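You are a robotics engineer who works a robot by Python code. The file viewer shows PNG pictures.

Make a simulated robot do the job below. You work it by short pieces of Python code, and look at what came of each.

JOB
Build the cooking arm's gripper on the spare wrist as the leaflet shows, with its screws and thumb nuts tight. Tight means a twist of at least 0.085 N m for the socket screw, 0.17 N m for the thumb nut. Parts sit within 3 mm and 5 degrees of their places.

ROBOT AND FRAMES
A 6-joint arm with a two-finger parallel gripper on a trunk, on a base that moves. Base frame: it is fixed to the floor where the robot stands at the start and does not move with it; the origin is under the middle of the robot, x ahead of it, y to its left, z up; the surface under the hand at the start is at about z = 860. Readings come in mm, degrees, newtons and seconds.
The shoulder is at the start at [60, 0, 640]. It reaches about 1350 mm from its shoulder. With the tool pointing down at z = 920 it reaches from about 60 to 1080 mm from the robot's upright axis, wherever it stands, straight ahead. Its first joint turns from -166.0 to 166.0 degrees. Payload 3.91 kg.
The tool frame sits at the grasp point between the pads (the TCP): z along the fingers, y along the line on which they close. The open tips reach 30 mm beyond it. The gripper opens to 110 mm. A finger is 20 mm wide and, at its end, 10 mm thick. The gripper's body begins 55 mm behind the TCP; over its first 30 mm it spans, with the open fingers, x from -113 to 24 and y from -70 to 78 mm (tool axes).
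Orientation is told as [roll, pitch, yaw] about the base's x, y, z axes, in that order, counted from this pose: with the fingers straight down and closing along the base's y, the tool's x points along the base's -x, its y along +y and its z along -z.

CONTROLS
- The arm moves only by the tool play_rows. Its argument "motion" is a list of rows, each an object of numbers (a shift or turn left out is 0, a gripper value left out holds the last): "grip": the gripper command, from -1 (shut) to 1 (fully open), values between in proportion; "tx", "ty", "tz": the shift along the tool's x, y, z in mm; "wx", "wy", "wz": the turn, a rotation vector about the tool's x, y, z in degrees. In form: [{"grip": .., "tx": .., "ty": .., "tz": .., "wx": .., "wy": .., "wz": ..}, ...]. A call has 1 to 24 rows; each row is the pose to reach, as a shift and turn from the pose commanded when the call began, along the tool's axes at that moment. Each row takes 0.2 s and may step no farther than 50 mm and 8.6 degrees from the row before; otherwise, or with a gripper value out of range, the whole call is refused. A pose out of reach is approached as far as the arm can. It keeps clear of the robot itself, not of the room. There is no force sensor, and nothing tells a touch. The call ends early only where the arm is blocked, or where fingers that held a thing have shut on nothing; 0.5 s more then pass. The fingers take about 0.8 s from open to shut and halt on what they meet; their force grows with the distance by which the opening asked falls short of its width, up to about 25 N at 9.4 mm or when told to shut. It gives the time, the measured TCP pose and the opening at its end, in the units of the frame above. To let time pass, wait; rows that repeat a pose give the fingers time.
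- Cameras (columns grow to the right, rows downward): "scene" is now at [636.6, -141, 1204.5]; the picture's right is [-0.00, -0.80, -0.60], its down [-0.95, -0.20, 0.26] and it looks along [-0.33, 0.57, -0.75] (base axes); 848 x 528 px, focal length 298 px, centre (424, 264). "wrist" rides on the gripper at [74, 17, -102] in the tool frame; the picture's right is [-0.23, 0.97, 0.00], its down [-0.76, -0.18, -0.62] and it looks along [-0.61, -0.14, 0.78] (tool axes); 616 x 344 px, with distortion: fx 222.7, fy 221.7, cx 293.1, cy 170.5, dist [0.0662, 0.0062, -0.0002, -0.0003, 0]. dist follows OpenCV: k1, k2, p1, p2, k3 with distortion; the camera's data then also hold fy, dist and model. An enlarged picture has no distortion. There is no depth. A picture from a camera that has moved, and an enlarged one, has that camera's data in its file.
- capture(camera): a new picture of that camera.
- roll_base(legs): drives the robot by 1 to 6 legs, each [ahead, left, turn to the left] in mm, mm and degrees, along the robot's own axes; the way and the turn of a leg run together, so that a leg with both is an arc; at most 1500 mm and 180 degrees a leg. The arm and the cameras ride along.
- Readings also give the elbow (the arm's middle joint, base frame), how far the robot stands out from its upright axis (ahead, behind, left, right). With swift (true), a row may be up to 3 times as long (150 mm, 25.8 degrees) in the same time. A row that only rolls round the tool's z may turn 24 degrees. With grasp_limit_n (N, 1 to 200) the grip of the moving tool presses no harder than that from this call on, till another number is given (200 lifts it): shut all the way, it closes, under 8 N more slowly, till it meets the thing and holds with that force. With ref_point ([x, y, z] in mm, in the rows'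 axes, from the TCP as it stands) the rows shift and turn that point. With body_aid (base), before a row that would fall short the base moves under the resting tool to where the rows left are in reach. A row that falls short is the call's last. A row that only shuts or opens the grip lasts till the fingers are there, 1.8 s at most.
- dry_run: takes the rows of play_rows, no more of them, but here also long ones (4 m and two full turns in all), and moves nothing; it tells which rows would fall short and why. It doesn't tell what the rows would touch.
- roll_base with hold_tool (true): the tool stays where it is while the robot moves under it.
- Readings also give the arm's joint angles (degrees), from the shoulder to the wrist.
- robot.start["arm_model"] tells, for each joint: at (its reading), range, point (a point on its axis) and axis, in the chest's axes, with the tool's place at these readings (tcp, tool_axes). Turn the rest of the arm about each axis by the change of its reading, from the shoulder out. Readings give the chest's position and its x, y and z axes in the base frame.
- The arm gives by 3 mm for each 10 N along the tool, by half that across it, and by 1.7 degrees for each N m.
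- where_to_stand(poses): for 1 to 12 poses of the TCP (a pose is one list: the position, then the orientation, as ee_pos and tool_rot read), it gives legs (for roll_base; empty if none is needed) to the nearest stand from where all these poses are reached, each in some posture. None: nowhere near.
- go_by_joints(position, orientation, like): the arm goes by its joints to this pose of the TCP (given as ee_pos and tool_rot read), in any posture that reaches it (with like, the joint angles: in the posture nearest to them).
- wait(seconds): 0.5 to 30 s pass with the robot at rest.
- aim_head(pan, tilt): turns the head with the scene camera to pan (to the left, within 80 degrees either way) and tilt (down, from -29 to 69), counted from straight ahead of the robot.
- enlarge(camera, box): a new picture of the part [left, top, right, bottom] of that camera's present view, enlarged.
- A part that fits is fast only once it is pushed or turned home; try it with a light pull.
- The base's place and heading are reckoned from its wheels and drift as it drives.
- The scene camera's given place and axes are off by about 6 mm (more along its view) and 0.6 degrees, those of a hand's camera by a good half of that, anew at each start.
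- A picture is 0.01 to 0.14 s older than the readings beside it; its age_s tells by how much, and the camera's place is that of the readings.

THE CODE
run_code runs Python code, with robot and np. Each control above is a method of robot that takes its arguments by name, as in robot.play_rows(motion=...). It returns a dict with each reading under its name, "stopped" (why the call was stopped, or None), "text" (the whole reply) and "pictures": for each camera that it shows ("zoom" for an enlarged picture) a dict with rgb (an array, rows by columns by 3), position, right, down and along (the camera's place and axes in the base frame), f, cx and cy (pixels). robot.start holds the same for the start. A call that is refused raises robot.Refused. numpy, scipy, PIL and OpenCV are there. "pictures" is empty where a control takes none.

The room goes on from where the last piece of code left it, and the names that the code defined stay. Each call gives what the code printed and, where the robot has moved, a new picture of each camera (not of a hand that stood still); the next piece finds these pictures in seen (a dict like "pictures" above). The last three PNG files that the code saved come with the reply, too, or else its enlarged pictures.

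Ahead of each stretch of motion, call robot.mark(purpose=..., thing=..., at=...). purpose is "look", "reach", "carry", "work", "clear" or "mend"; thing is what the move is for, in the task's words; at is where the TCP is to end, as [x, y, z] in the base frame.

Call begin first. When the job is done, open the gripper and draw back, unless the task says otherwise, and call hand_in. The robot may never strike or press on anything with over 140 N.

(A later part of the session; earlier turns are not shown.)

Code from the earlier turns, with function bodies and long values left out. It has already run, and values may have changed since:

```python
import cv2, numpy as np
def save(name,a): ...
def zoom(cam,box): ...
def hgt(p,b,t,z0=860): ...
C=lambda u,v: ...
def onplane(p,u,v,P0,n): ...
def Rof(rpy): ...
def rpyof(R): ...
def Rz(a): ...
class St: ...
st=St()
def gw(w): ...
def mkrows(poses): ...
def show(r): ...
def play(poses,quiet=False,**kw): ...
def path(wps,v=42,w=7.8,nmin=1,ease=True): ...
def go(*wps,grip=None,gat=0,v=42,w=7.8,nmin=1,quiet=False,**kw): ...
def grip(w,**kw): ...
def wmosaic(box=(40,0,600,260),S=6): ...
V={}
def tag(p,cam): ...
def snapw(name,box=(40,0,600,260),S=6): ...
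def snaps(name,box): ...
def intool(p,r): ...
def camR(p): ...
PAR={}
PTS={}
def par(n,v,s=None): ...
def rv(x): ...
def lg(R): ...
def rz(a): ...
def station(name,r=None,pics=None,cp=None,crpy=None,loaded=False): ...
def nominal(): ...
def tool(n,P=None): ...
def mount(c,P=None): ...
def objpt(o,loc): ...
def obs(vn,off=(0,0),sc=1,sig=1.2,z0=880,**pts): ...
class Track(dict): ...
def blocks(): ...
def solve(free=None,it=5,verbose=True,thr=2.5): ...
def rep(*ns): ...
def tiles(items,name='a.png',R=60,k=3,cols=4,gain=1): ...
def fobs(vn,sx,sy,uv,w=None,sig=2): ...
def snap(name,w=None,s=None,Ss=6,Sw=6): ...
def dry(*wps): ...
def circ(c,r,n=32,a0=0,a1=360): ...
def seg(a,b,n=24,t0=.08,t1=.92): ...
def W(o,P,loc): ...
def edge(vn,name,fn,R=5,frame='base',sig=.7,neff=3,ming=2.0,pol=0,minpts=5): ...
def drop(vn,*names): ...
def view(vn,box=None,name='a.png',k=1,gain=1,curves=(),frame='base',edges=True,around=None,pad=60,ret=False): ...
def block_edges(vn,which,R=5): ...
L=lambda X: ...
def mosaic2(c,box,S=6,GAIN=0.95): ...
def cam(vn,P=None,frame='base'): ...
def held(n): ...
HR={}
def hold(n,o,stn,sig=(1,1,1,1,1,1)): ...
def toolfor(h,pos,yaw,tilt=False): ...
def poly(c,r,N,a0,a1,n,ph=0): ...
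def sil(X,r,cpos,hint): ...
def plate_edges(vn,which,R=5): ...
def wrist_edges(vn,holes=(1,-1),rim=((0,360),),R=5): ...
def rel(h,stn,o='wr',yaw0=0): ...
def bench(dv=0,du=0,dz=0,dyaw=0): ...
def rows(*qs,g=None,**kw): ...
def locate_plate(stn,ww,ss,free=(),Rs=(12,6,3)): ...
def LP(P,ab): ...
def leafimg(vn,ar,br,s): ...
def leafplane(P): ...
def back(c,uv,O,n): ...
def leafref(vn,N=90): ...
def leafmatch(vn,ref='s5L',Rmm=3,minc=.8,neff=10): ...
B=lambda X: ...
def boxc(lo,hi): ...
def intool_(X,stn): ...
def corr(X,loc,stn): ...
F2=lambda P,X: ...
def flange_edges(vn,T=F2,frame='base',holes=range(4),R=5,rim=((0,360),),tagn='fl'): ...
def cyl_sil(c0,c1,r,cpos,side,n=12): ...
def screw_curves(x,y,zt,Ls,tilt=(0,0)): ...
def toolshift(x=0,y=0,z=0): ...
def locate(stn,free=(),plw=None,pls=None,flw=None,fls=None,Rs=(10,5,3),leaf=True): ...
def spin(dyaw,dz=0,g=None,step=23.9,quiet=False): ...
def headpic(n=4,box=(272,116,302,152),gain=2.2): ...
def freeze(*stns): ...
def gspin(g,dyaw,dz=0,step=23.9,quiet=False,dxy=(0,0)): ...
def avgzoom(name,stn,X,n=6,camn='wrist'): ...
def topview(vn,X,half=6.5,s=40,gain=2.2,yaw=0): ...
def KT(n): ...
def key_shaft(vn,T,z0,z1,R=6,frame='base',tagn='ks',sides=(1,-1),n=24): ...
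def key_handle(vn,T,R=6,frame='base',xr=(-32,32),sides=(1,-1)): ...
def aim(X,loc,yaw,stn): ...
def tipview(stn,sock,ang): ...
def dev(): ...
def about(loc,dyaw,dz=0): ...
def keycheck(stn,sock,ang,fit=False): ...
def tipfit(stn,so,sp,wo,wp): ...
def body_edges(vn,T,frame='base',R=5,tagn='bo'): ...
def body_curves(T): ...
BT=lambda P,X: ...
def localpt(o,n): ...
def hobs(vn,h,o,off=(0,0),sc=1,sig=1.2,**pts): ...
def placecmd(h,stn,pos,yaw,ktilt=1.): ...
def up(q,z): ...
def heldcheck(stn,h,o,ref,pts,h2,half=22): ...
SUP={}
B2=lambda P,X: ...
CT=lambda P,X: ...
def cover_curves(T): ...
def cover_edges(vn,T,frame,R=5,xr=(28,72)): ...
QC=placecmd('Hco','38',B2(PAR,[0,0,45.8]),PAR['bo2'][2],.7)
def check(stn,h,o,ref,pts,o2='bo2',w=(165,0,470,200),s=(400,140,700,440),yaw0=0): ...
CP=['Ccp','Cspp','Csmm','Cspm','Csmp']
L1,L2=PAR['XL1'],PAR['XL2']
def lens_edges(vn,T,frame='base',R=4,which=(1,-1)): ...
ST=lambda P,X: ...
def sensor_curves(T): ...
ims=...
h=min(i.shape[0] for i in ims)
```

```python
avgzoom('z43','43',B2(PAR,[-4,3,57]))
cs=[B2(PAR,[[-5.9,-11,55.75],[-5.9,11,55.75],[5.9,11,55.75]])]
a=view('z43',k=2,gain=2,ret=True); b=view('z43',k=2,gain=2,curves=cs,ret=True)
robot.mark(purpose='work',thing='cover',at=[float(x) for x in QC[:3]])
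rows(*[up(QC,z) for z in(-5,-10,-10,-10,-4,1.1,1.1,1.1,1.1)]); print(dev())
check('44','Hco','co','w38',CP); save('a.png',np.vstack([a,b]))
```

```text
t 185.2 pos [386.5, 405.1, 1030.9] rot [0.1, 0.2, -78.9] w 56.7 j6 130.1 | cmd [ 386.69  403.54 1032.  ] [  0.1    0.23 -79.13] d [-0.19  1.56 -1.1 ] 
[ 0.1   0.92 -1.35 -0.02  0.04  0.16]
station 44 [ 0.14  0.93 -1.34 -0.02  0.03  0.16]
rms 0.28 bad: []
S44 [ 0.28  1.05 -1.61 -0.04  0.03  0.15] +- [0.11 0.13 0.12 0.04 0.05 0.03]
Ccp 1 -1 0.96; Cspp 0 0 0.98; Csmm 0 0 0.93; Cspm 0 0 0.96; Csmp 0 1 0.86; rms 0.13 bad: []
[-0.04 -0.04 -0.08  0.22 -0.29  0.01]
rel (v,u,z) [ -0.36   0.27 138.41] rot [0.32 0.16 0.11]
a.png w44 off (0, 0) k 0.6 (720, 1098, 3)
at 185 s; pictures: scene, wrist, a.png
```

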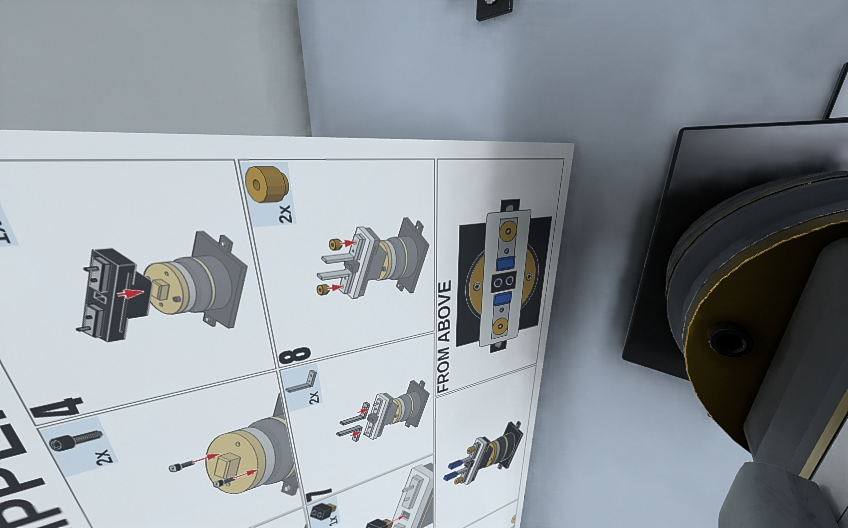

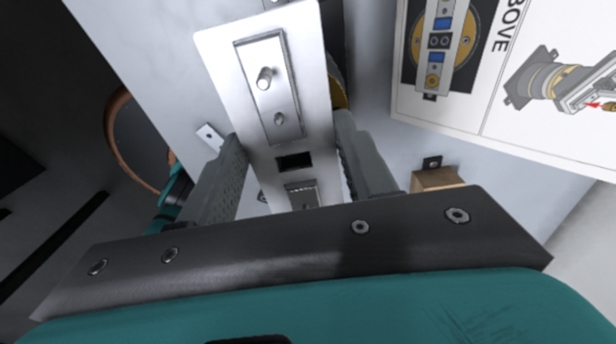

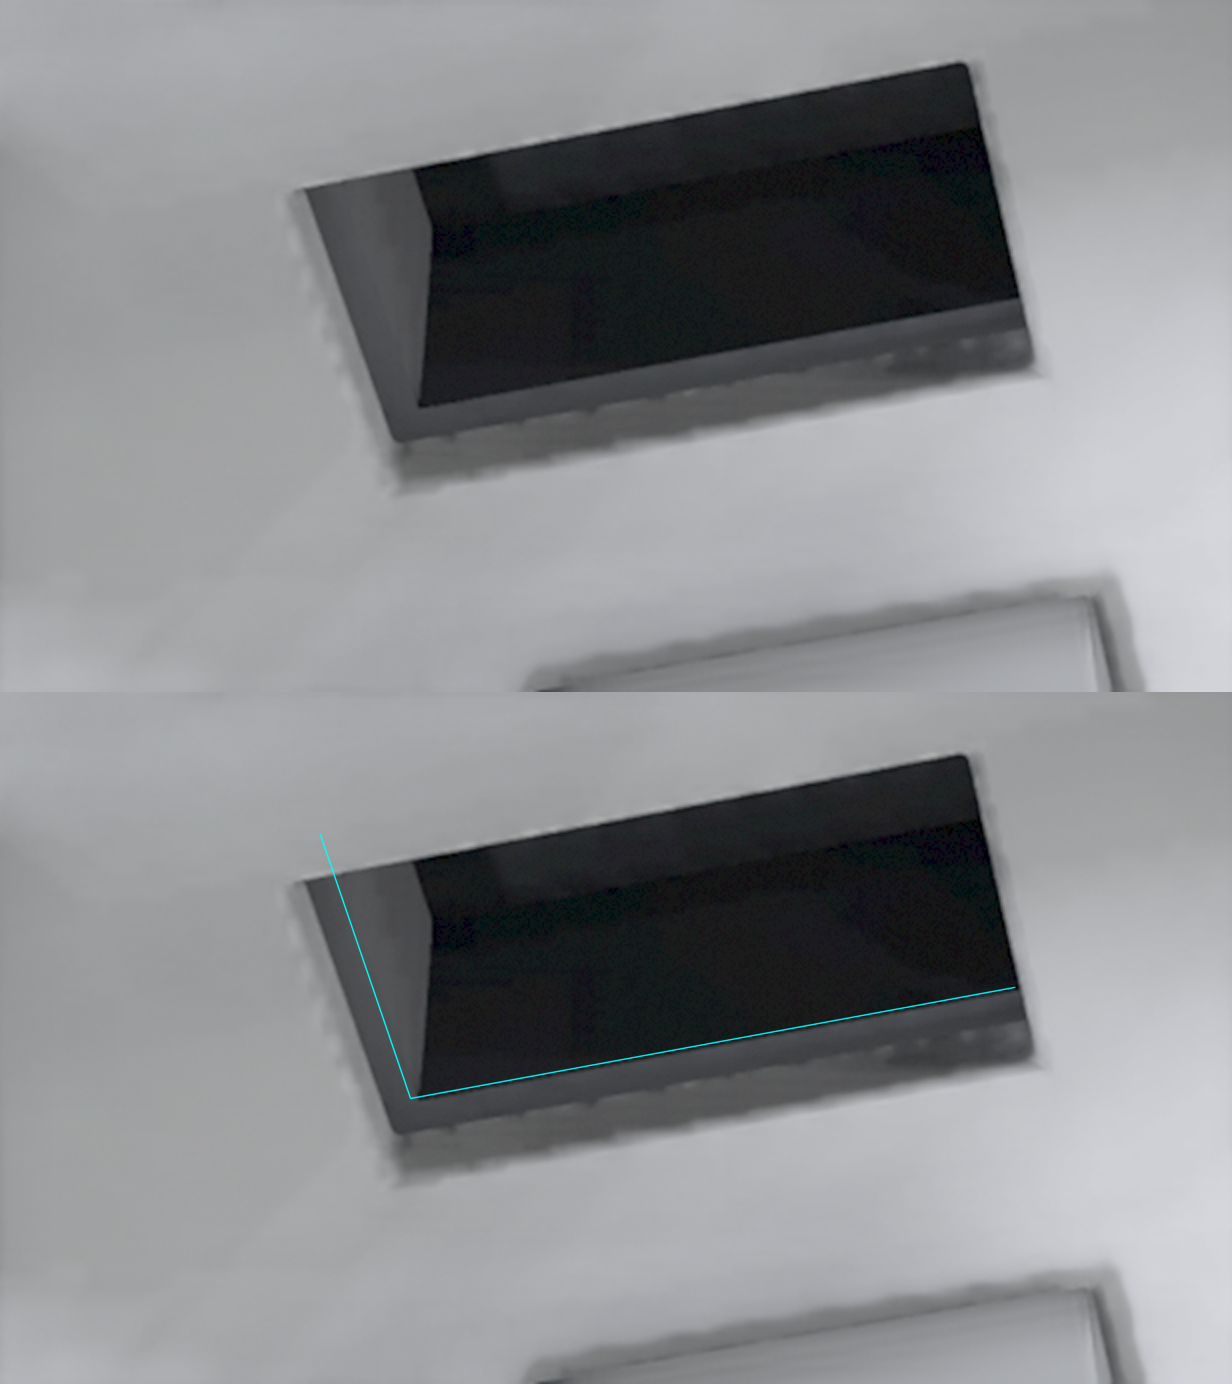

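```python
c=cam('s7'); f7=lambda u,v:(250+u/1.6,1180+v/1.6); zt=PAR['zt'][0]
print('carrier top',hgt(c,f7(313,274),f7(232,307),zt+55.75)[1][2]-zt,hgt(c,f7(397,811),f7(327,853),zt+55.75)[1][2]-zt)
robot.mark(purpose='clear',thing='cover',at=[387,404,1075])
q=up(QC,0); play([(q[:3],q[3:],None),(q[:3],q[3:],gw(68))])
x,y=st.p[:2]
X=W('se',PAR,[0,0,50.5])-[.3,1.7,-.3]; a=PAR['se'][2]-180
robot.mark(purpose='reach',thing='sensor block',at=[float(x) for x in X])
go([x,y,1068,-79],[362,300,1080,-55],[X[0]-1,X[1]-4,1020,a-2],[X[0],X[1],945,a],[X[0],X[1],X[2]+3,a],grip=34,gat=.3,v=38)
snap('45',w=(200,40,380,190))
def recentre(vn,stn,T,pts,frame='base'): pass
view('w45',k=1,gain=1.3,curves=[ST(PAR,circ([s*8,0,27.4],3.94,33,0,371)) for s in(1,-1)]); print(intool_(W('se',PAR,[0,0,0]),'45'))
```

```text
carrier top 65.01249373212602 65.1464407535675
t 185.9 pos [385.7, 404.1, 1030.0] rot [0.0, 0.1, -78.9] w 67.7 j6 130.1 | cmd [ 386.69  403.54 1030.9 ] [  0.1    0.23 -79.13] d [-0.99  0.56 -0.9 ] 
t 188.8 pos [345.8, 224.7, 911.3] rot [-0.3, -0.1, -30.9] w 33.8 j6 69.5 | cmd [344.65 225.43 913.79] [  0.     0.   -30.91] d [ 1.15 -0.73 -2.49] 
station 45 [ 0.62 -0.61 -1.99 -0.27  0.08  0.06]
a.png w45 off (0, 0) k 1 (900, 1080, 3)
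[ 1.53  2.07 51.8 ]
at 189 s; pictures: scene, wrist, a.png
```

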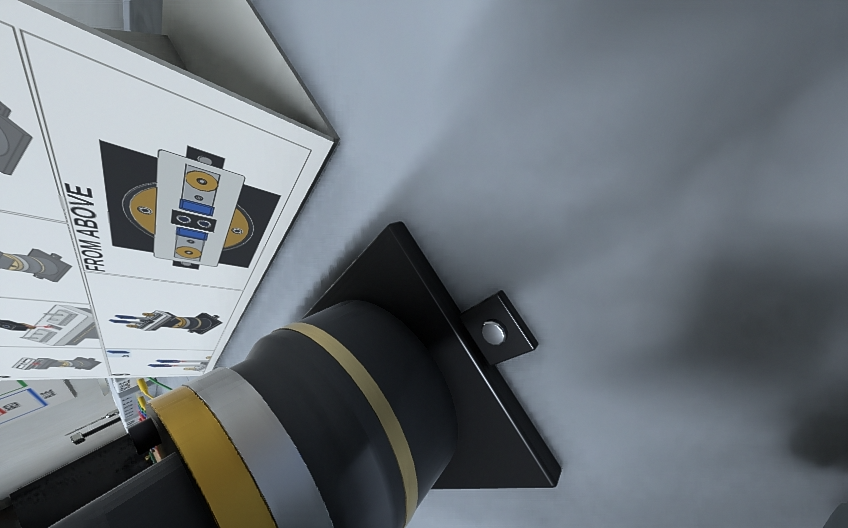

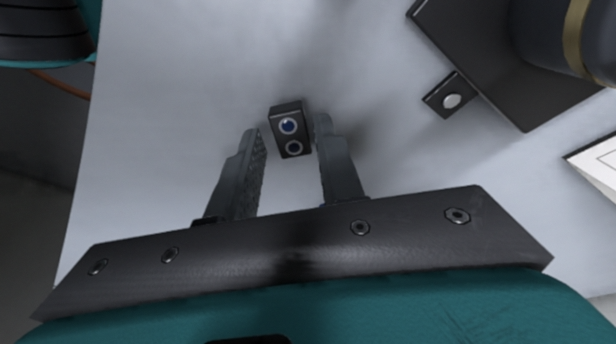

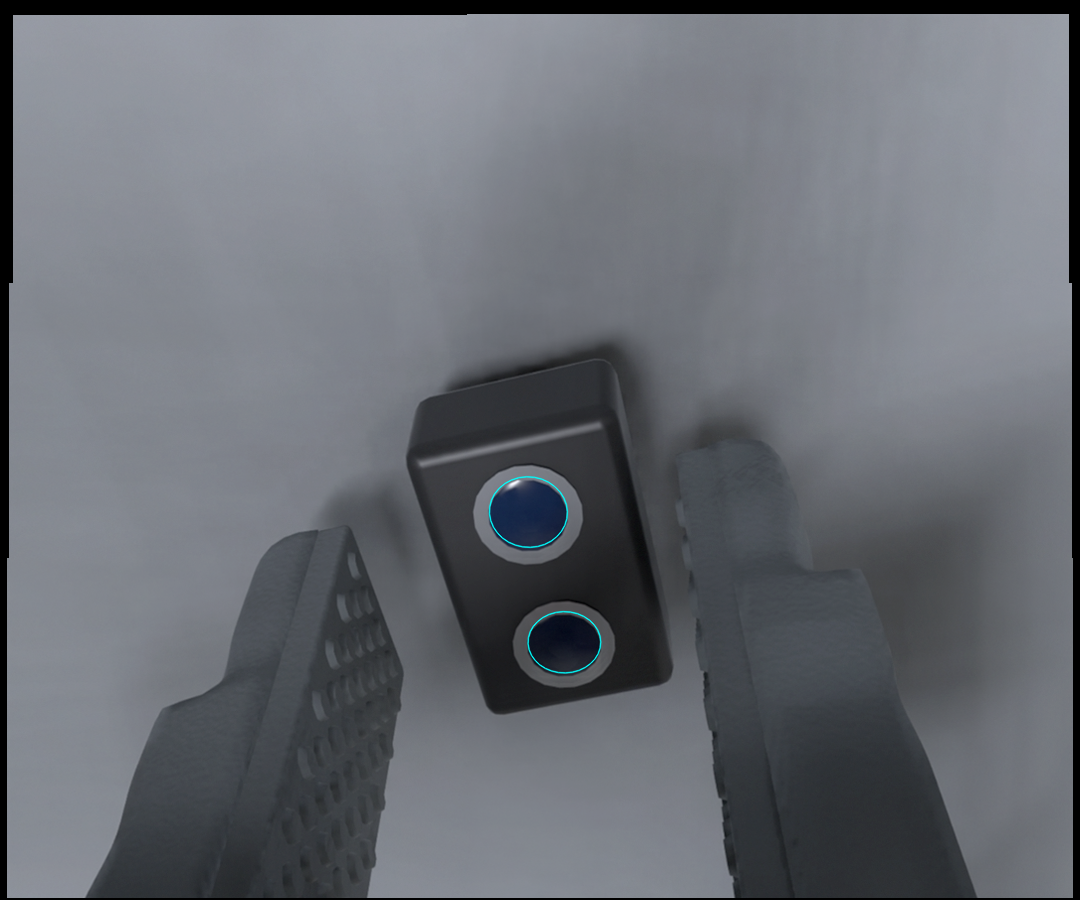

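```python
zs=[zoom('scene',[90,385,290,528]) for i in range(3)]; save('b.png',255*(np.mean([z['rgb'] for z in zs],0)/255)**(1/1.9))
lens_edges('w45',ST); solve(['S45']); d=intool_(W('se',PAR,[0,0,0]),'45'); print(d); freeze('45')
hold('Hse','se','45'); par('Hse',[0,0,49.8,0,0,0],(1,.3,.6,.5,.7,.7))
q=toolshift(d[0],d[1],d[2]-49.8); play([(q[:3],q[3:],None),(q[:3],q[3:],None),(q[:3],q[3:],-1)]); dv=dev(); zz=st.p[2]+dv[2]-PAR['zt'][0]; print(dv,zz); par('Hse',[0,0,zz,0,0,0],(1,.3,.4,.5,.7,.7))
S0_=B2(PAR,[0,0,47]); q=toolfor('Hse',S0_+[0,0,17],PAR['bo2'][2]+90); q[:3]-=[-.7,.9,-.8]
robot.mark(purpose='carry',thing='sensor block',at=[float(q[0]),float(q[1]),float(q[2]-17)])
x,y=st.p[:2];a=st.rpy[2]
go([x,y,940,a],[x,y,1040,a+6],[360,290,1102,-8],np.r_[q[:2]+[-5,-10],1096,0,0,q[5]-1],q,v=38)
snap('46',w=(150,20,470,215),s=(400,0,848,528),Ss=3); locate('46')
view('w46',k=.85,gain=1.2,curves=[B2(PAR,circ([x,0,z],1.7,21,0,378)) for x,z in((58,81.55),(-58,81.55),(35.8,72.3),(-35.8,72.3))])
```

```text
rms 0.45 bad: []
[ 1.27  1.97 51.6 ]
t 189.8 pos [345.5, 227.2, 910.5] rot [-0.3, -0.1, -30.9] w 20.8 j6 69.8 | cmd [344.58 227.78 911.99] [  0.     0.   -30.91] d [ 0.92 -0.58 -1.49] 
[ 0.14  0.19 -0.91 -0.31  0.04  0.03] 51.09331054799907
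t 192.5 pos [390.6, 390.8, 1068.8] rot [0.1, 0.0, 10.8] w 20.8 j6 39.0 | cmd [ 390.54  389.86 1068.07] [ 0.    0.   10.87] d [0.06 0.94 0.73] 
station 46 [ 0.16  1.46  0.14  0.07  0.1  -0.02]
rms 0.48 bad: []
S46 [ 0.27  1.18  0.06  0.07  0.09 -0.05] +- [0.18 0.14 0.14 0.03 0.05 0.03]
a.png w46 off (0, 0) k 0.85 (994, 1632, 3)
at 192 s; pictures: scene, wrist, b.png, a.png
```

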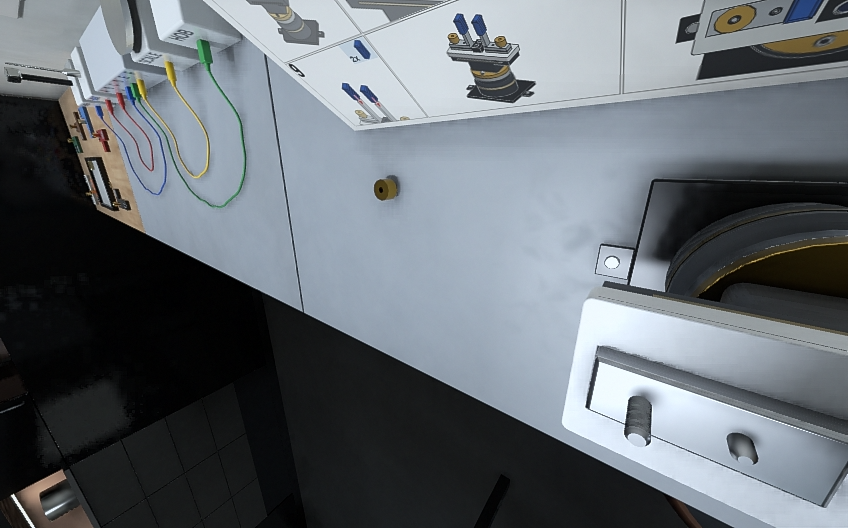

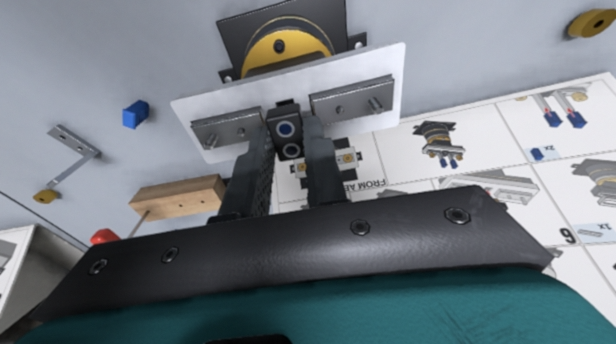

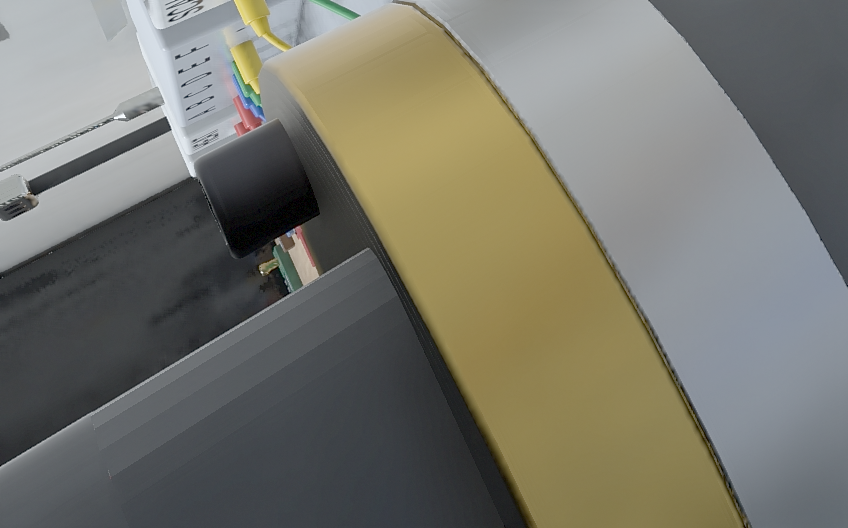

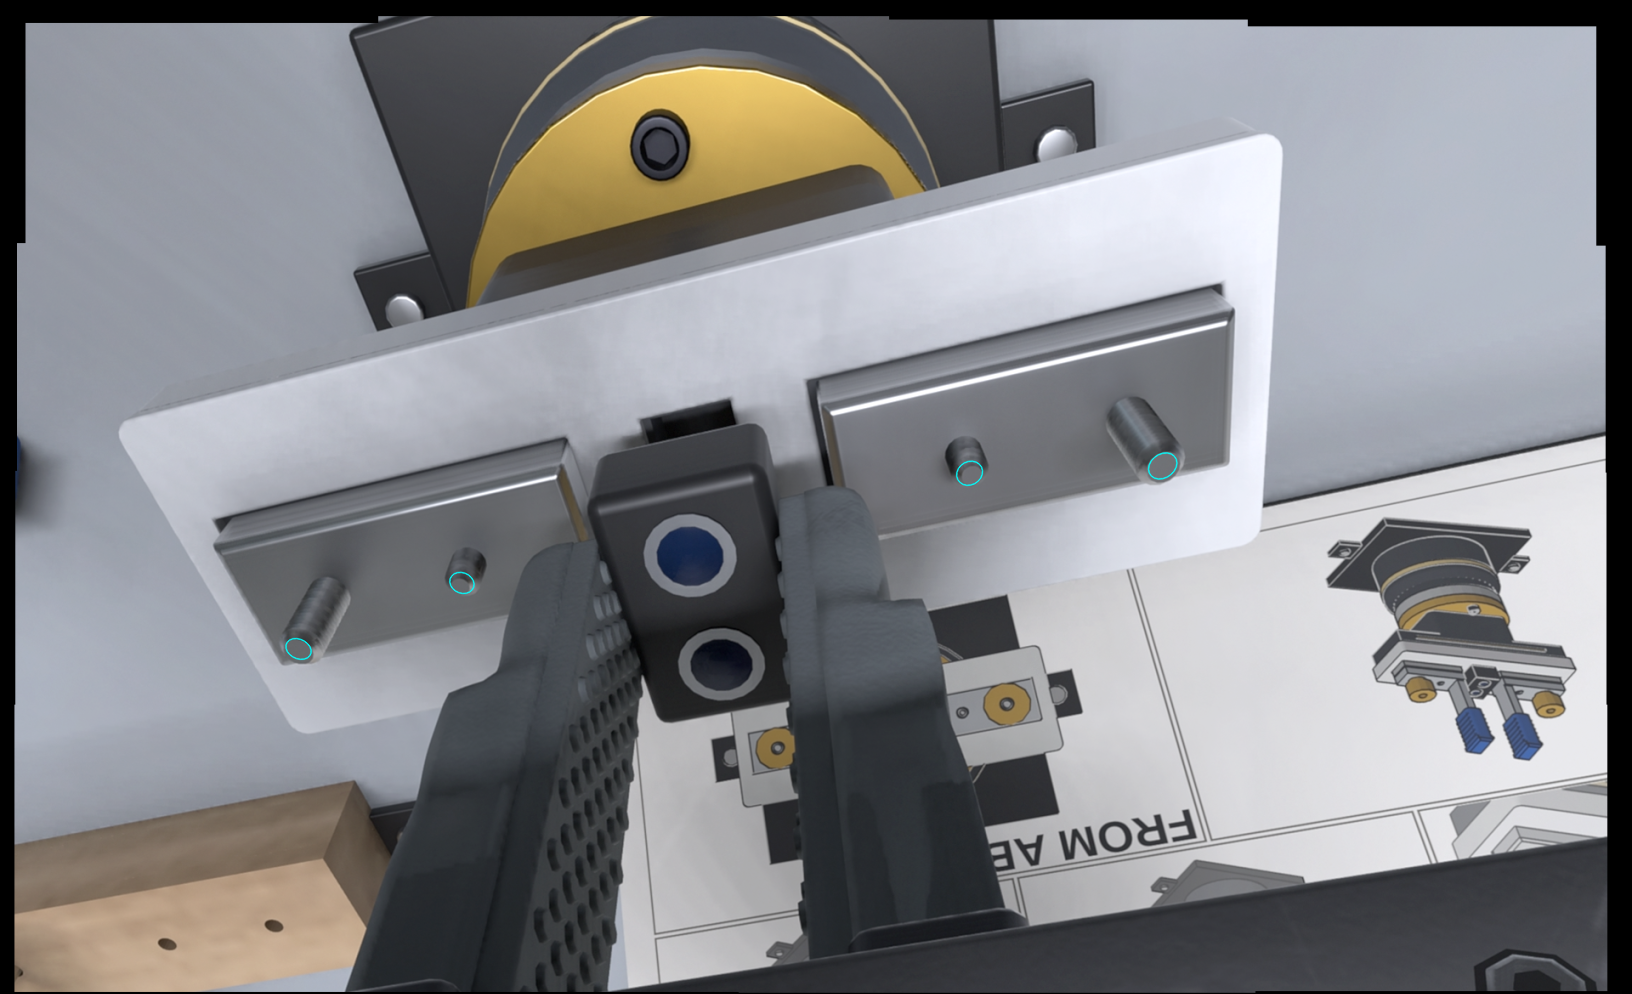

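```python
def rbox_edges(vn,T,pn,frame='base',R=5,use=None,tagn='rb',skip=(),t=(.1,.9),ming=1.5):
    cp=cam(vn,frame=frame)['position']; O=T(PAR,[0,0,0]); Rm=np.array([T(PAR,e)-O for e in np.eye(3)]).T; cl=Rm.T@(cp-O)
    def lohi(P): a,b,z0,z1,r_=P[pn]; return np.array([[-a+r_,-b+r_,z0+r_],[a-r_,b-r_,z1-r_]]),r_
    LH,_=lohi(PAR); vis=lambda ax,s:(cl[ax]>LH[1,ax]) if s else (cl[ax]<LH[0,ax]); out=[]
    for ax in range(3):
        o=[i for i in range(3) if i!=ax]
        for a in(0,1):
            for b in(0,1):
                if vis(o[0],a)==vis(o[1],b): continue
                nm=['.']*3; nm[o[0]]='-+'[a]; nm[o[1]]='-+'[b]; nm=''.join(nm)
                if (use is not None and nm not in use) or nm in skip: continue
                tt=use[nm] if isinstance(use,dict) else t
                h=np.zeros(3); h[o[0]]=2*a-1; h[o[1]]=2*b-1
                def fn(P,ax=ax,o=o,a=a,b=b,h=h,tt=tt):
                    LH,r_=lohi(P); A_=LH[0].copy(); A_[o[0]]=LH[a,o[0]]; A_[o[1]]=LH[b,o[1]]; B_=A_.copy(); B_[ax]=LH[1,ax]
                    return sil(T(P,seg(A_,B_,16,*tt)),r_,cp,Rm@h)
                if edge(vn,tagn+nm,fn,R,frame,ming=ming): out.append(nm)
    return out
par('seb',[16.3,10.3,12,27,1.5],[2,2,2,1,.3])
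lens_edges('w45',ST)
for R in(7,3):
    for vn in('s0','s1','s7','w9','w45'): print(vn,rbox_edges(vn,ST,'seb',R=R))
    solve(['se','seb','sed','S45'])
rep('se','seb','sed')
obs('w46',(0,0),.85,Studm=(299,649),Pinm=(463,582),Pinp=(970,472),Studp=(1162,466)); solve(['S46','bo2','bo2z'])
hobs('w46','Hse','se',(0,0),.85,L2=(690,556),L1=(722,664)); solve(['Hse'])
for R in(6,3):
    lens_edges('w46',held('Hse'),'tool',R); print(rbox_edges('w46',held('Hse'),'seb','tool',R,skip=('.+-','-+.','.++'))); solve(['Hse'])
rep('Hse','bo2'); rel('Hse','46','bo2',90); view('w46',(640,450,1000,900),k=2.2,gain=1.4)
```

```text
s0 ['.-+', '.+-', '-.-', '+.+', '--.', '++.']
s1 ['.--', '.++', '-.-', '+.+', '-+.', '+-.']
s7 ['.--', '.++', '-.-', '+.+', '-+.', '+-.']
w9 ['.--', '.++', '-.-', '+.+', '-+.', '+-.']
w45 ['.--', '.++', '-.+', '+.-', '--.', '++.']
rms 1.32 bad: [(('e', 'w9', 'rb-.-'), np.float64(2.8)), (('e', 'w45', 'rb.--'), np.float64(6.5))]
s0 ['.-+', '.+-', '-.-', '+.+', '--.', '++.']
s1 ['.--', '.++', '-.-', '+.+', '-+.', '+-.']
s7 ['.--', '.++', '-.-', '+.+', '-+.', '+-.']
w9 ['.--', '.++', '-.-', '+.+', '-+.', '+-.']
w45 ['.++', '-.+', '+.-', '--.', '++.']
rms 0.94 bad: [(('e', 'w9', 'rb-.-'), np.float64(3.0))]
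se [344.95 227.13 148.9 ] +- [0.04 0.02 0.09]
seb [16.78 10.8  11.92 26.6   1.46] +- [0.05 0.04 0.09 0.07 0.17]
sed [ 7.99 27.44] +- [0.03 0.04]
rms 0.55 bad: []
rms 0.17 bad: []
['-.+', '+.-', '--.', '++.']
rms 2.53 bad: [(('e', 'w46', 'rb--.'), np.float64(6.6))]
['-.+', '+.-', '++.']
rms 0.97 bad: []
Hse [ 0.1   0.19 50.94 -0.34  0.28  0.09] +- [0.16 0.15 0.19 0.31 0.25 0.23]
bo2 [389.86 390.79 100.84] +- [0.09 0.08 0.08]
rel (v,u,z) [  0.29  -0.83 157.2 ] rot [ 0.42 -0.72 -0.16]
a.png w46 off (640, 450) k 2.2 (990, 792, 3)
at 192 s; pictures: a.png
```

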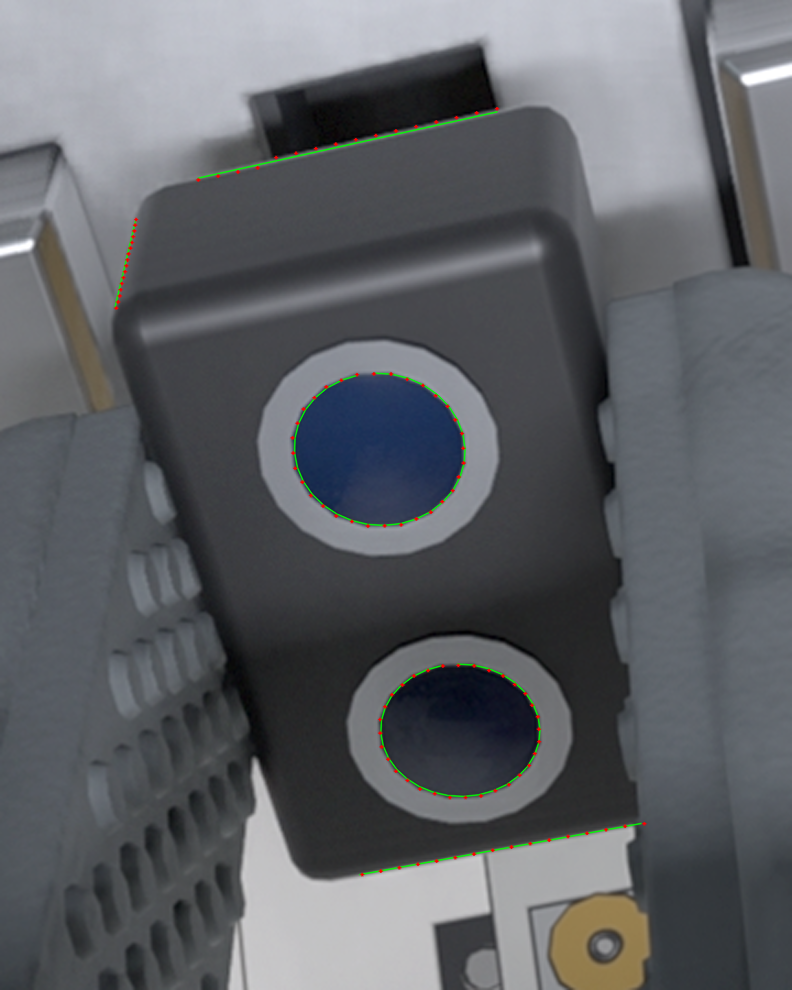

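```python
QS=placecmd('Hse','46',B2(PAR,[0,0,46.9]),PAR['bo2'][2]+90,.5); print(QS-np.r_[st.p,st.rpy])
rows(*[up(QS,z) for z in(15.5,13,10.5,8,4.5,1,-2,-3)]); print(dev())
def checkS(stn):
    snap(stn,w=(230,60,470,215),s=(420,0,848,150),Ss=3); locate(stn)
    HR['Hse2']=HR['Hse']; par('Hse2',PAR['Hse'],[1,.5,2,1,1.5,1])
    for R in(14,6,3):
        lens_edges('w'+stn,held('Hse2'),'tool',R); rbox_edges('w'+stn,held('Hse2'),'seb','tool',R,use=('-.+','+.-','++.')); solve(['Hse2'],verbose=R==3)
    print(PAR['Hse2']-PAR['Hse']); rel('Hse2',stn,'bo2',90); view('w'+stn,(0,150,900,750),gain=1.3); freeze(stn)
checkS('47')
```

```text
[ -1.01  -0.17 -18.14  -0.36  -0.21   0.16]
t 194.4 pos [389.6, 390.9, 1049.7] rot [-0.6, -0.3, 10.9] w 20.8 j6 39.4 | cmd [ 389.53  389.7  1046.93] [-0.36 -0.21 11.03] d [0.07 1.2  2.77] 
[-0.04  1.06  3.77 -0.24 -0.12 -0.17]
station 47 [-0.03  1.08  3.74 -0.24 -0.12 -0.17]
rms 0.34 bad: []
S47 [ 0.11  1.32  3.69 -0.23 -0.14 -0.18] +- [0.17 0.13 0.14 0.04 0.05 0.03]
rms 0.67 bad: []
[-0.23 -0.03  0.44 -0.18  0.07 -0.01]
rel (v,u,z) [ -0.12  -0.23 139.26] rot [ 0.1  -0.19 -0.13]
a.png w47 off (0, 150) k 1 (600, 900, 3)
at 194 s; pictures: scene, wrist, a.png
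```

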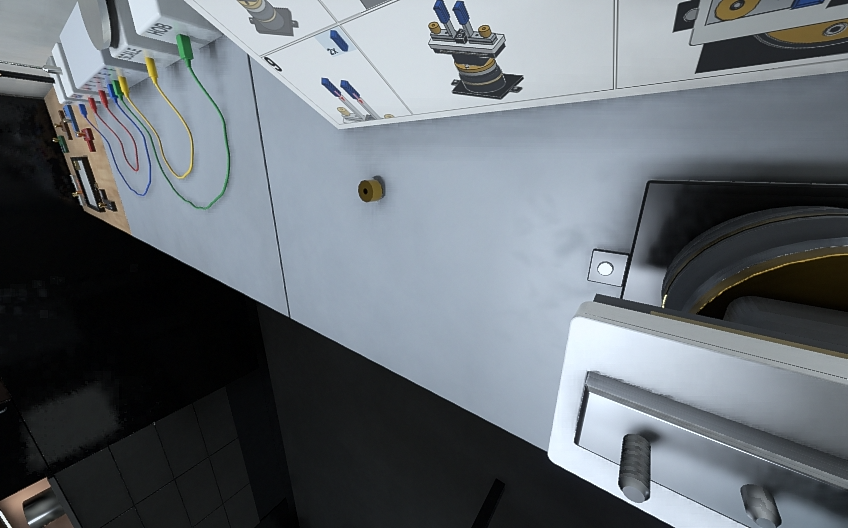

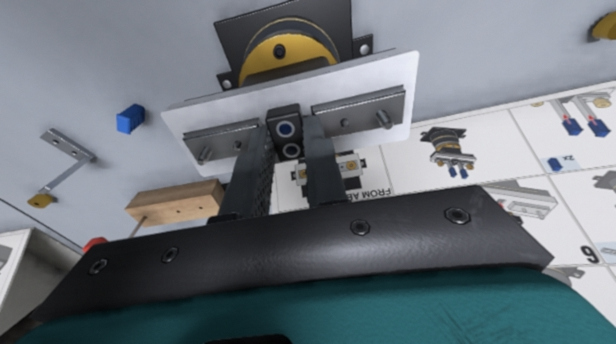

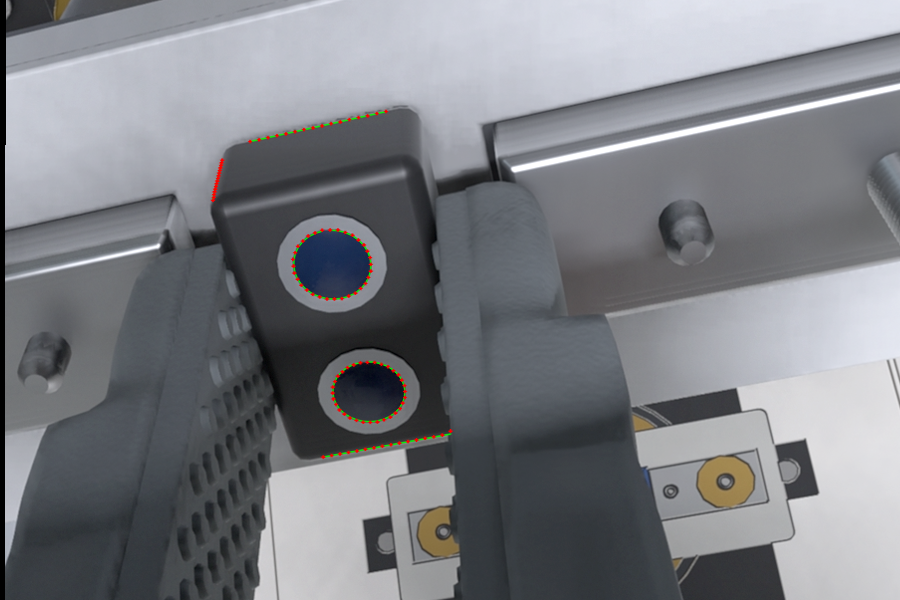

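```python
robot.mark(purpose='work',thing='sensor block',at=[float(x) for x in QS[:3]])
rows(*[up(QS,z) for z in(-5,-7,-7,-7)]); print(dev())
checkS('48')
```

```text
t 195.3 pos [389.6, 390.7, 1049.6] rot [-0.3, -0.4, 10.8] w 20.6 j6 39.3 | cmd [ 389.53  389.7  1042.93] [-0.36 -0.21 11.03] d [0.07 1.   6.67] 
[-0.22  1.22  7.36  0.11 -0.15 -0.21]
station 48 [-0.22  1.22  7.34  0.11 -0.15 -0.21]
rms 0.29 bad: []
S48 [-0.01  1.16  7.59  0.12 -0.19 -0.19] +- [0.17 0.13 0.14 0.04 0.05 0.03]
rms 0.67 bad: []
[-0.17 -0.09  0.33  0.04  0.16 -0.06]
rel (v,u,z) [ -0.01  -0.13 139.26] rot [ 0.08 -0.3  -0.1 ]
a.png w48 off (0, 150) k 1 (600, 900, 3)
at 195 s; pictures: scene, wrist, a.png
```

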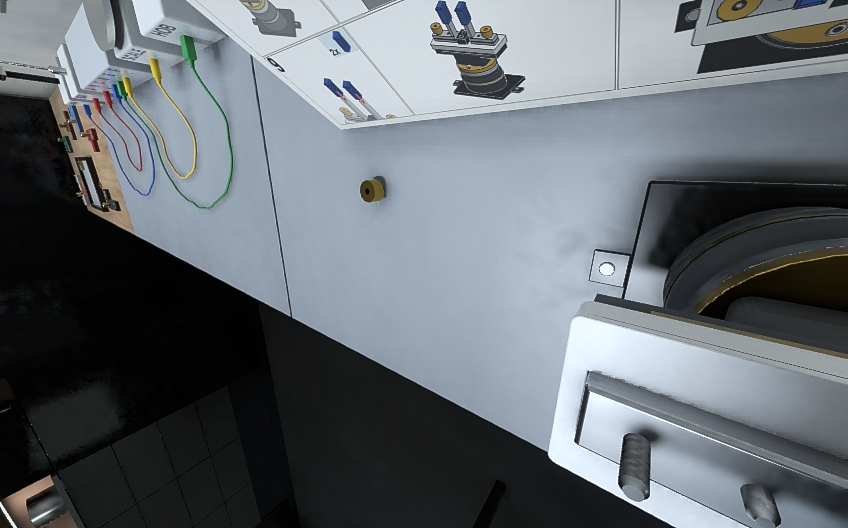

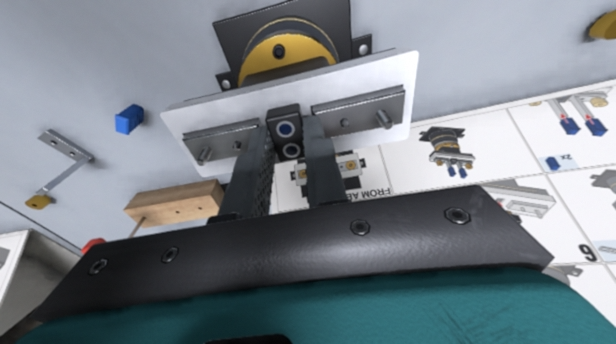

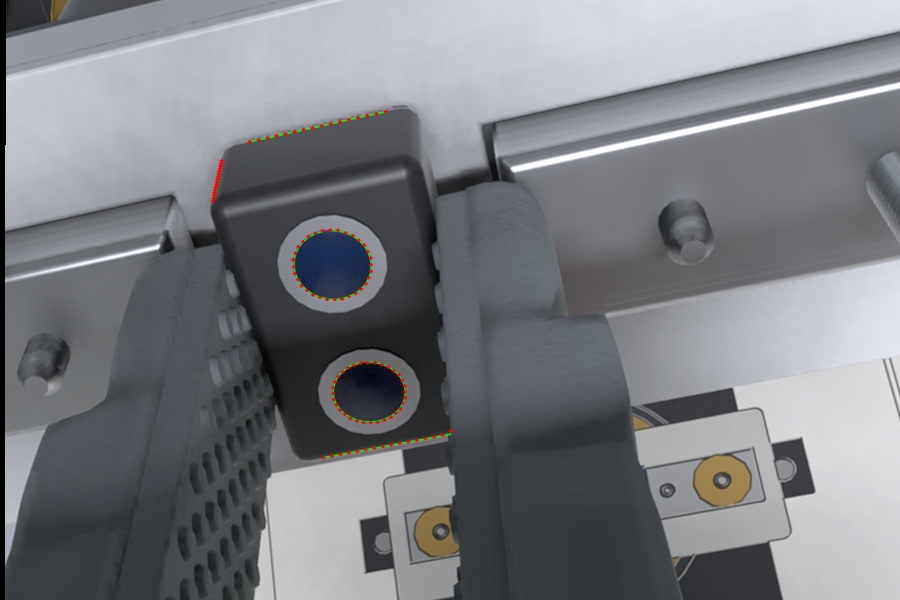

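```python
rows(*[up(QS,z) for z in(-2,2.2,2.2,2.2,2.2)]); print(dev())
checkS('49')
for n in('f1','f2'):
    i,o=PAR['X'+n+'i'],PAR['X'+n+'o']; par(n,[i[0],i[1],np.degrees(np.arctan2(*(o-i)[1::-1]))])
par('fd',[22,7.8]); 
for n in('f1','f2'):
    PTS[n+'i']=objpt(n,lambda P:[0,0,P['fd'][1]]); PTS[n+'o']=objpt(n,lambda P:[P['fd'][0],0,P['fd'][1]])
solve(['f1','f2','fd']); rep('f1','f2','fd'); print(localpt('f1','f1a'),localpt('f1','f1b'))
par('blx',-14.5,2); par('blb',[3.5,9,8,76,1],[2,2,.01,5,.3])
def BL(T): return lambda P,X:T(P,np.array(X,float)+[P['blx'][0],0,0])
FT={n:(lambda P,X,n=n:W(n,P,X)) for n in('f1','f2')}
def f_curves(T):
    a,b,z0,z1,_=PAR['blb']; return [BL(T)(PAR,e) for e in boxc([-a,-b,z0],[a,b,z1])]+[T(PAR,e) for e in boxc([-18,-11,0],[36,11,8])]
view('s1',around=FT['f2'](PAR,[[36,0,0],[-14,0,76],[-14,0,0]]),pad=100,k=1.5,curves=f_curves(FT['f2']),name='b.png'); view('s31',around=FT['f1'](PAR,[[36,0,0],[-14,0,76],[-14,0,0]]),pad=110,k=1.3,curves=f_curves(FT['f1']),name='c.png')
```

```text
t 196.4 pos [389.6, 390.8, 1049.6] rot [-0.4, -0.3, 10.7] w 20.6 j6 39.3 | cmd [ 389.53  389.7  1052.13] [-0.36 -0.21 11.03] d [ 0.07  1.1  -2.53] 
[-0.34  1.17 -1.7  -0.04 -0.06 -0.26]
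station 49 [-0.34  1.21 -1.68 -0.04 -0.06 -0.26]
rms 0.31 bad: []
S49 [ 0.05  1.33 -1.54 -0.02 -0.13 -0.22] +- [0.17 0.13 0.14 0.04 0.05 0.03]
rms 0.68 bad: []
[-0.15 -0.11  0.32  0.08  0.19 -0.05]
rel (v,u,z) [  0.01  -0.12 139.35] rot [ 0.19 -0.14 -0.12]
a.png w49 off (0, 150) k 1 (600, 900, 3)
rms 0.33 bad: []
f1 [ 500.31   67.17 -150.1 ] +- [0.1  0.15 0.5 ]
f2 [287.53 313.31 123.25] +- [0.16 0.11 0.52]
fd [22.04  7.72] +- [0.12 0.1 ]
[ 35.6  -10.86   7.61] [35.72 10.49  7.64]
b.png s1 off (2800, 2600) k 1.5 (852, 580, 3)
c.png s31 off (160, 860) k 1.3 (690, 1296, 3)
at 196 s; pictures: scene, wrist, a.png, b.png, c.png
```

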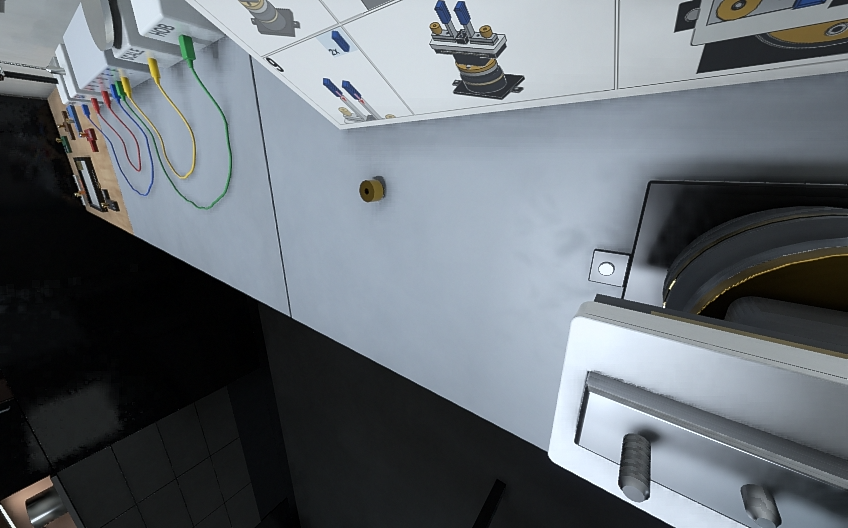

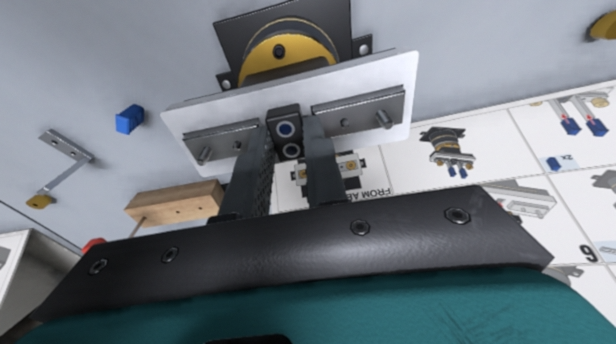

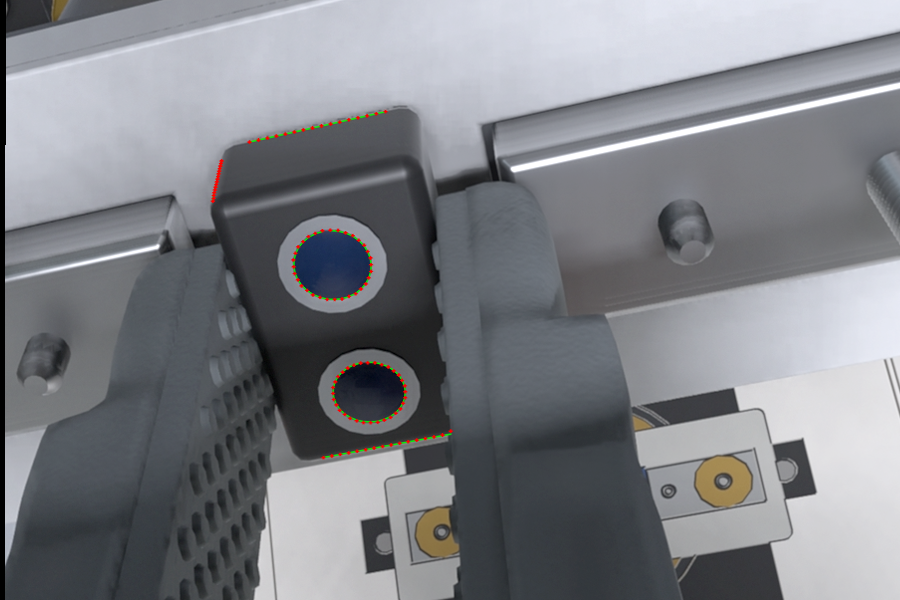

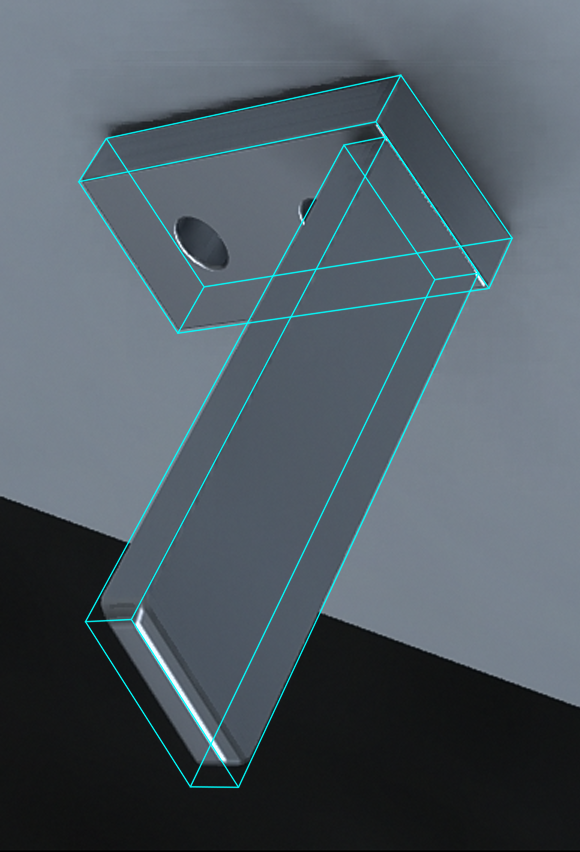

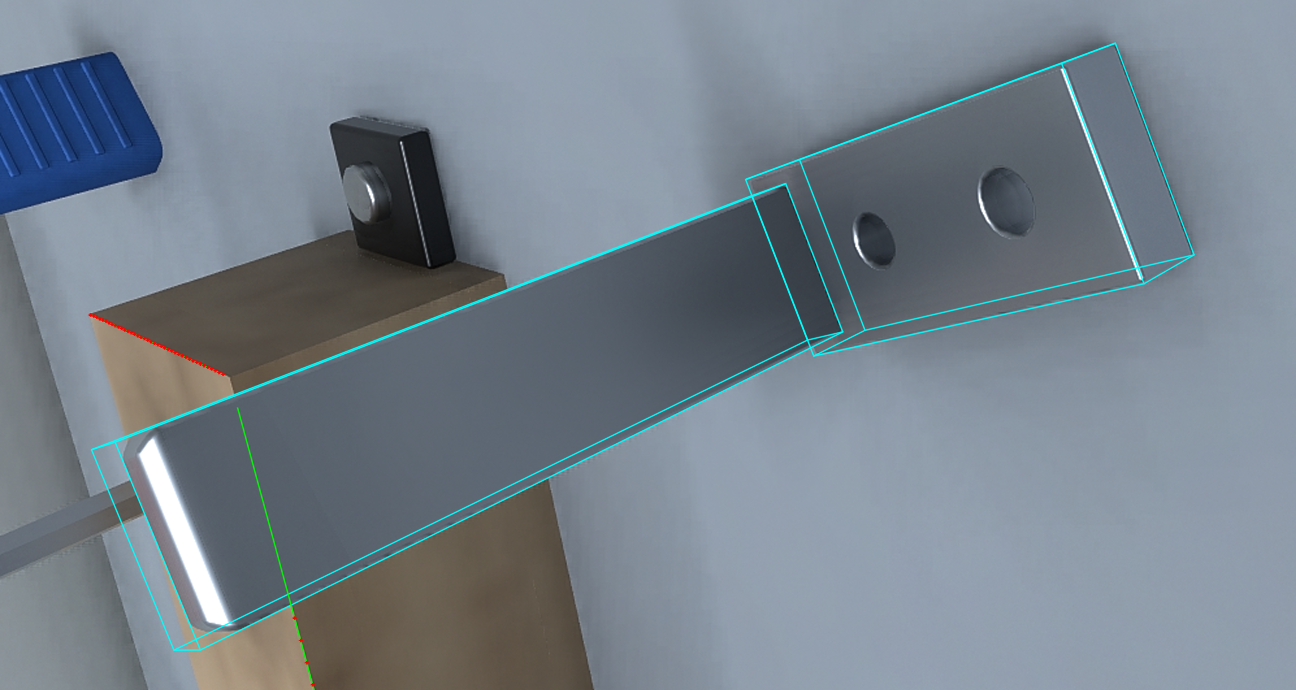

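```python
for k,v in V.items():
    rd=v['read']
    if abs(v['crpy'][:2]).max()>1 or k in('s0f',): continue
    so=rd['stands out']; bx,by,_=rd['robot x, y, heading']; R=Rof(v['crpy'])
    for d,val in(([1,0,0],so[0]+bx-v['tp'][0]+.0035*v['tp'][1]),([0,1,0],so[2]+by-v['tp'][1]-.0035*v['tp'][0] if so[2]>306 else None)):
        if val is not None:
            t=R.T@np.array(d); SUP[int(round(np.degrees(np.arctan2(t[1],t[0]))))%360]=round(float(val))
print(sorted(SUP.items()))
def clearance(p,yaw,pts):
    Q=(np.array(pts)-[p[0],p[1],0])@Rof([0,0,yaw]); return max(((Q[:,:2]@[np.cos(np.radians(a)),np.sin(np.radians(a))]).min()-s,a) for a,s in SUP.items())
COV=B2(PAR,[[a*79.5,b*28.5,0] for a in(1,-1) for b in(1,-1)])
for dx in(0,3,5):
    X=FT['f2'](PAR,[-14.5-dx,0,80]); print(X,clearance(X,PAR['f2'][2]-180,COV))
print((COV-X)@Rof([0,0,PAR['f2'][2]-180]))
```

```text
[(0, 98), (10, 99), (11, 98), (19, 97), (24, 95), (34, 99), (39, 100), (40, 99), (58, 74), (62, 80), (64, 69), (67, 74), (69, 71), (72, 58), (74, 67), (82, 67), (90, 89), (95, 93), (100, 103), (101, 97), (102, 99), (109, 115), (114, 119), (148, 131), (149, 128), (154, 130), (163, 130), (168, 127), (172, 127), (180, 120), (191, 120), (192, 121), (281, 64), (304, 61), (309, 59), (310, 57), (328, 74), (332, 78), (337, 84), (339, 86), (344, 88)]
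[295.48 301.18 939.99] (np.float64(-1.7756847117137085), 82)
[297.12 298.67 939.99] (np.float64(-1.3487125110058287), 72)
[298.22 297.   939.99] (np.float64(-0.7306785222559213), 72)
[[112.54 132.03 -12.16]
 [ 90.81 184.72 -12.16]
 [-34.45  71.41 -12.16]
 [-56.18 124.1  -12.16]]
at 196 s; pictures: none, as the robot has not moved
```

```python
PAR['blb'][3]=74.5
for R in(6,3):
    for vn,n in(('s1','f2'),('w5','f2'),('w4','f2'),('s7','f2'),('s31','f1'),('w1','f1'),('s0','f1'),('w23b','f1')):
        rbox_edges(vn,BL(FT[n]),'blb',R=R,tagn='bl'+n,skip=('.--','.+-','-.-','+.-'),t=(.25,.9))
    solve(['f1','f2','blx','blb'])
rep('f1','f2','blx','blb')
robot.mark(purpose='clear',thing='sensor block',at=[390,390,1080])
q=up(QS,.5); play([(q[:3],q[3:],None),(q[:3],q[3:],gw(32))])
X=FT['f2'](PAR,[PAR['blx'][0],0,78]); a=PAR['f2'][2]; print(X,clearance(X,a,COV))
robot.mark(purpose='reach',thing='finger',at=[float(x) for x in X])
X=X-[0,.7,-1]; x,y=st.p[:2]
go([x,y,1078,13],[320,325,1075,75],[X[0]-8,X[1]-3,1015,a-3],[X[0]-1,X[1],972,a],[X[0],X[1],X[2]+5,a],w=8.3)
snap('50',w=(200,30,400,190),s=(300,0,848,528),Ss=2)
view('w50',gain=1.3,curves=f_curves(FT['f2'])); print(intool_(FT['f2'](PAR,[PAR['blx'][0],0,0]),'50'))
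```

```text
rms 1.55 bad: [(('e', 'w4', 'blf2+.+'), np.float64(6.7)), (('e', 's7', 'blf2.++'), np.float64(3.0)), (('e', 's31', 'blf1.-+'), np.float64(3.1)), (('e', 's31', 'blf1-.+'), np.float64(4.3))]
rms 1.18 bad: [(('e', 's7', 'blf2.++'), np.float64(3.1)), (('e', 's31', 'blf1.-+'), np.float64(3.2)), (('e', 's31', 'blf1-.+'), np.float64(4.5))]
f1 [ 500.28   67.22 -150.17] +- [0.06 0.05 0.16]
f2 [287.47 313.27 123.24] +- [0.06 0.05 0.16]
blx [-14.46] +- [0.06]
blb [ 3.56  8.99  8.   74.16  0.89] +- [0.03 0.04 0.01 0.05 0.12]
t 197.1 pos [390.6, 390.7, 1049.4] rot [-0.4, -0.2, 10.7] w 32.1 j6 39.3 | cmd [ 389.53  389.7  1050.43] [-0.36 -0.21 11.03] d [ 1.07  1.   -1.03] 
[295.4  301.18 937.99] (np.float64(13.703295139414095), 281)
t 202.0 pos [296.2, 302.5, 946.0] rot [0.0, 0.1, 123.1] w 32.1 j6 -70.8 | cmd [295.4  300.48 943.99] [  0.     0.   123.24] d [0.8  2.02 2.01] 
station 50 [ 0.16  2.31  1.4  -0.08 -0.05 -0.14]
a.png w50 off (0, 0) k 1 (960, 1200, 3)
[ 1.13  1.01 85.4 ]
at 202 s; pictures: scene, wrist, a.png
```

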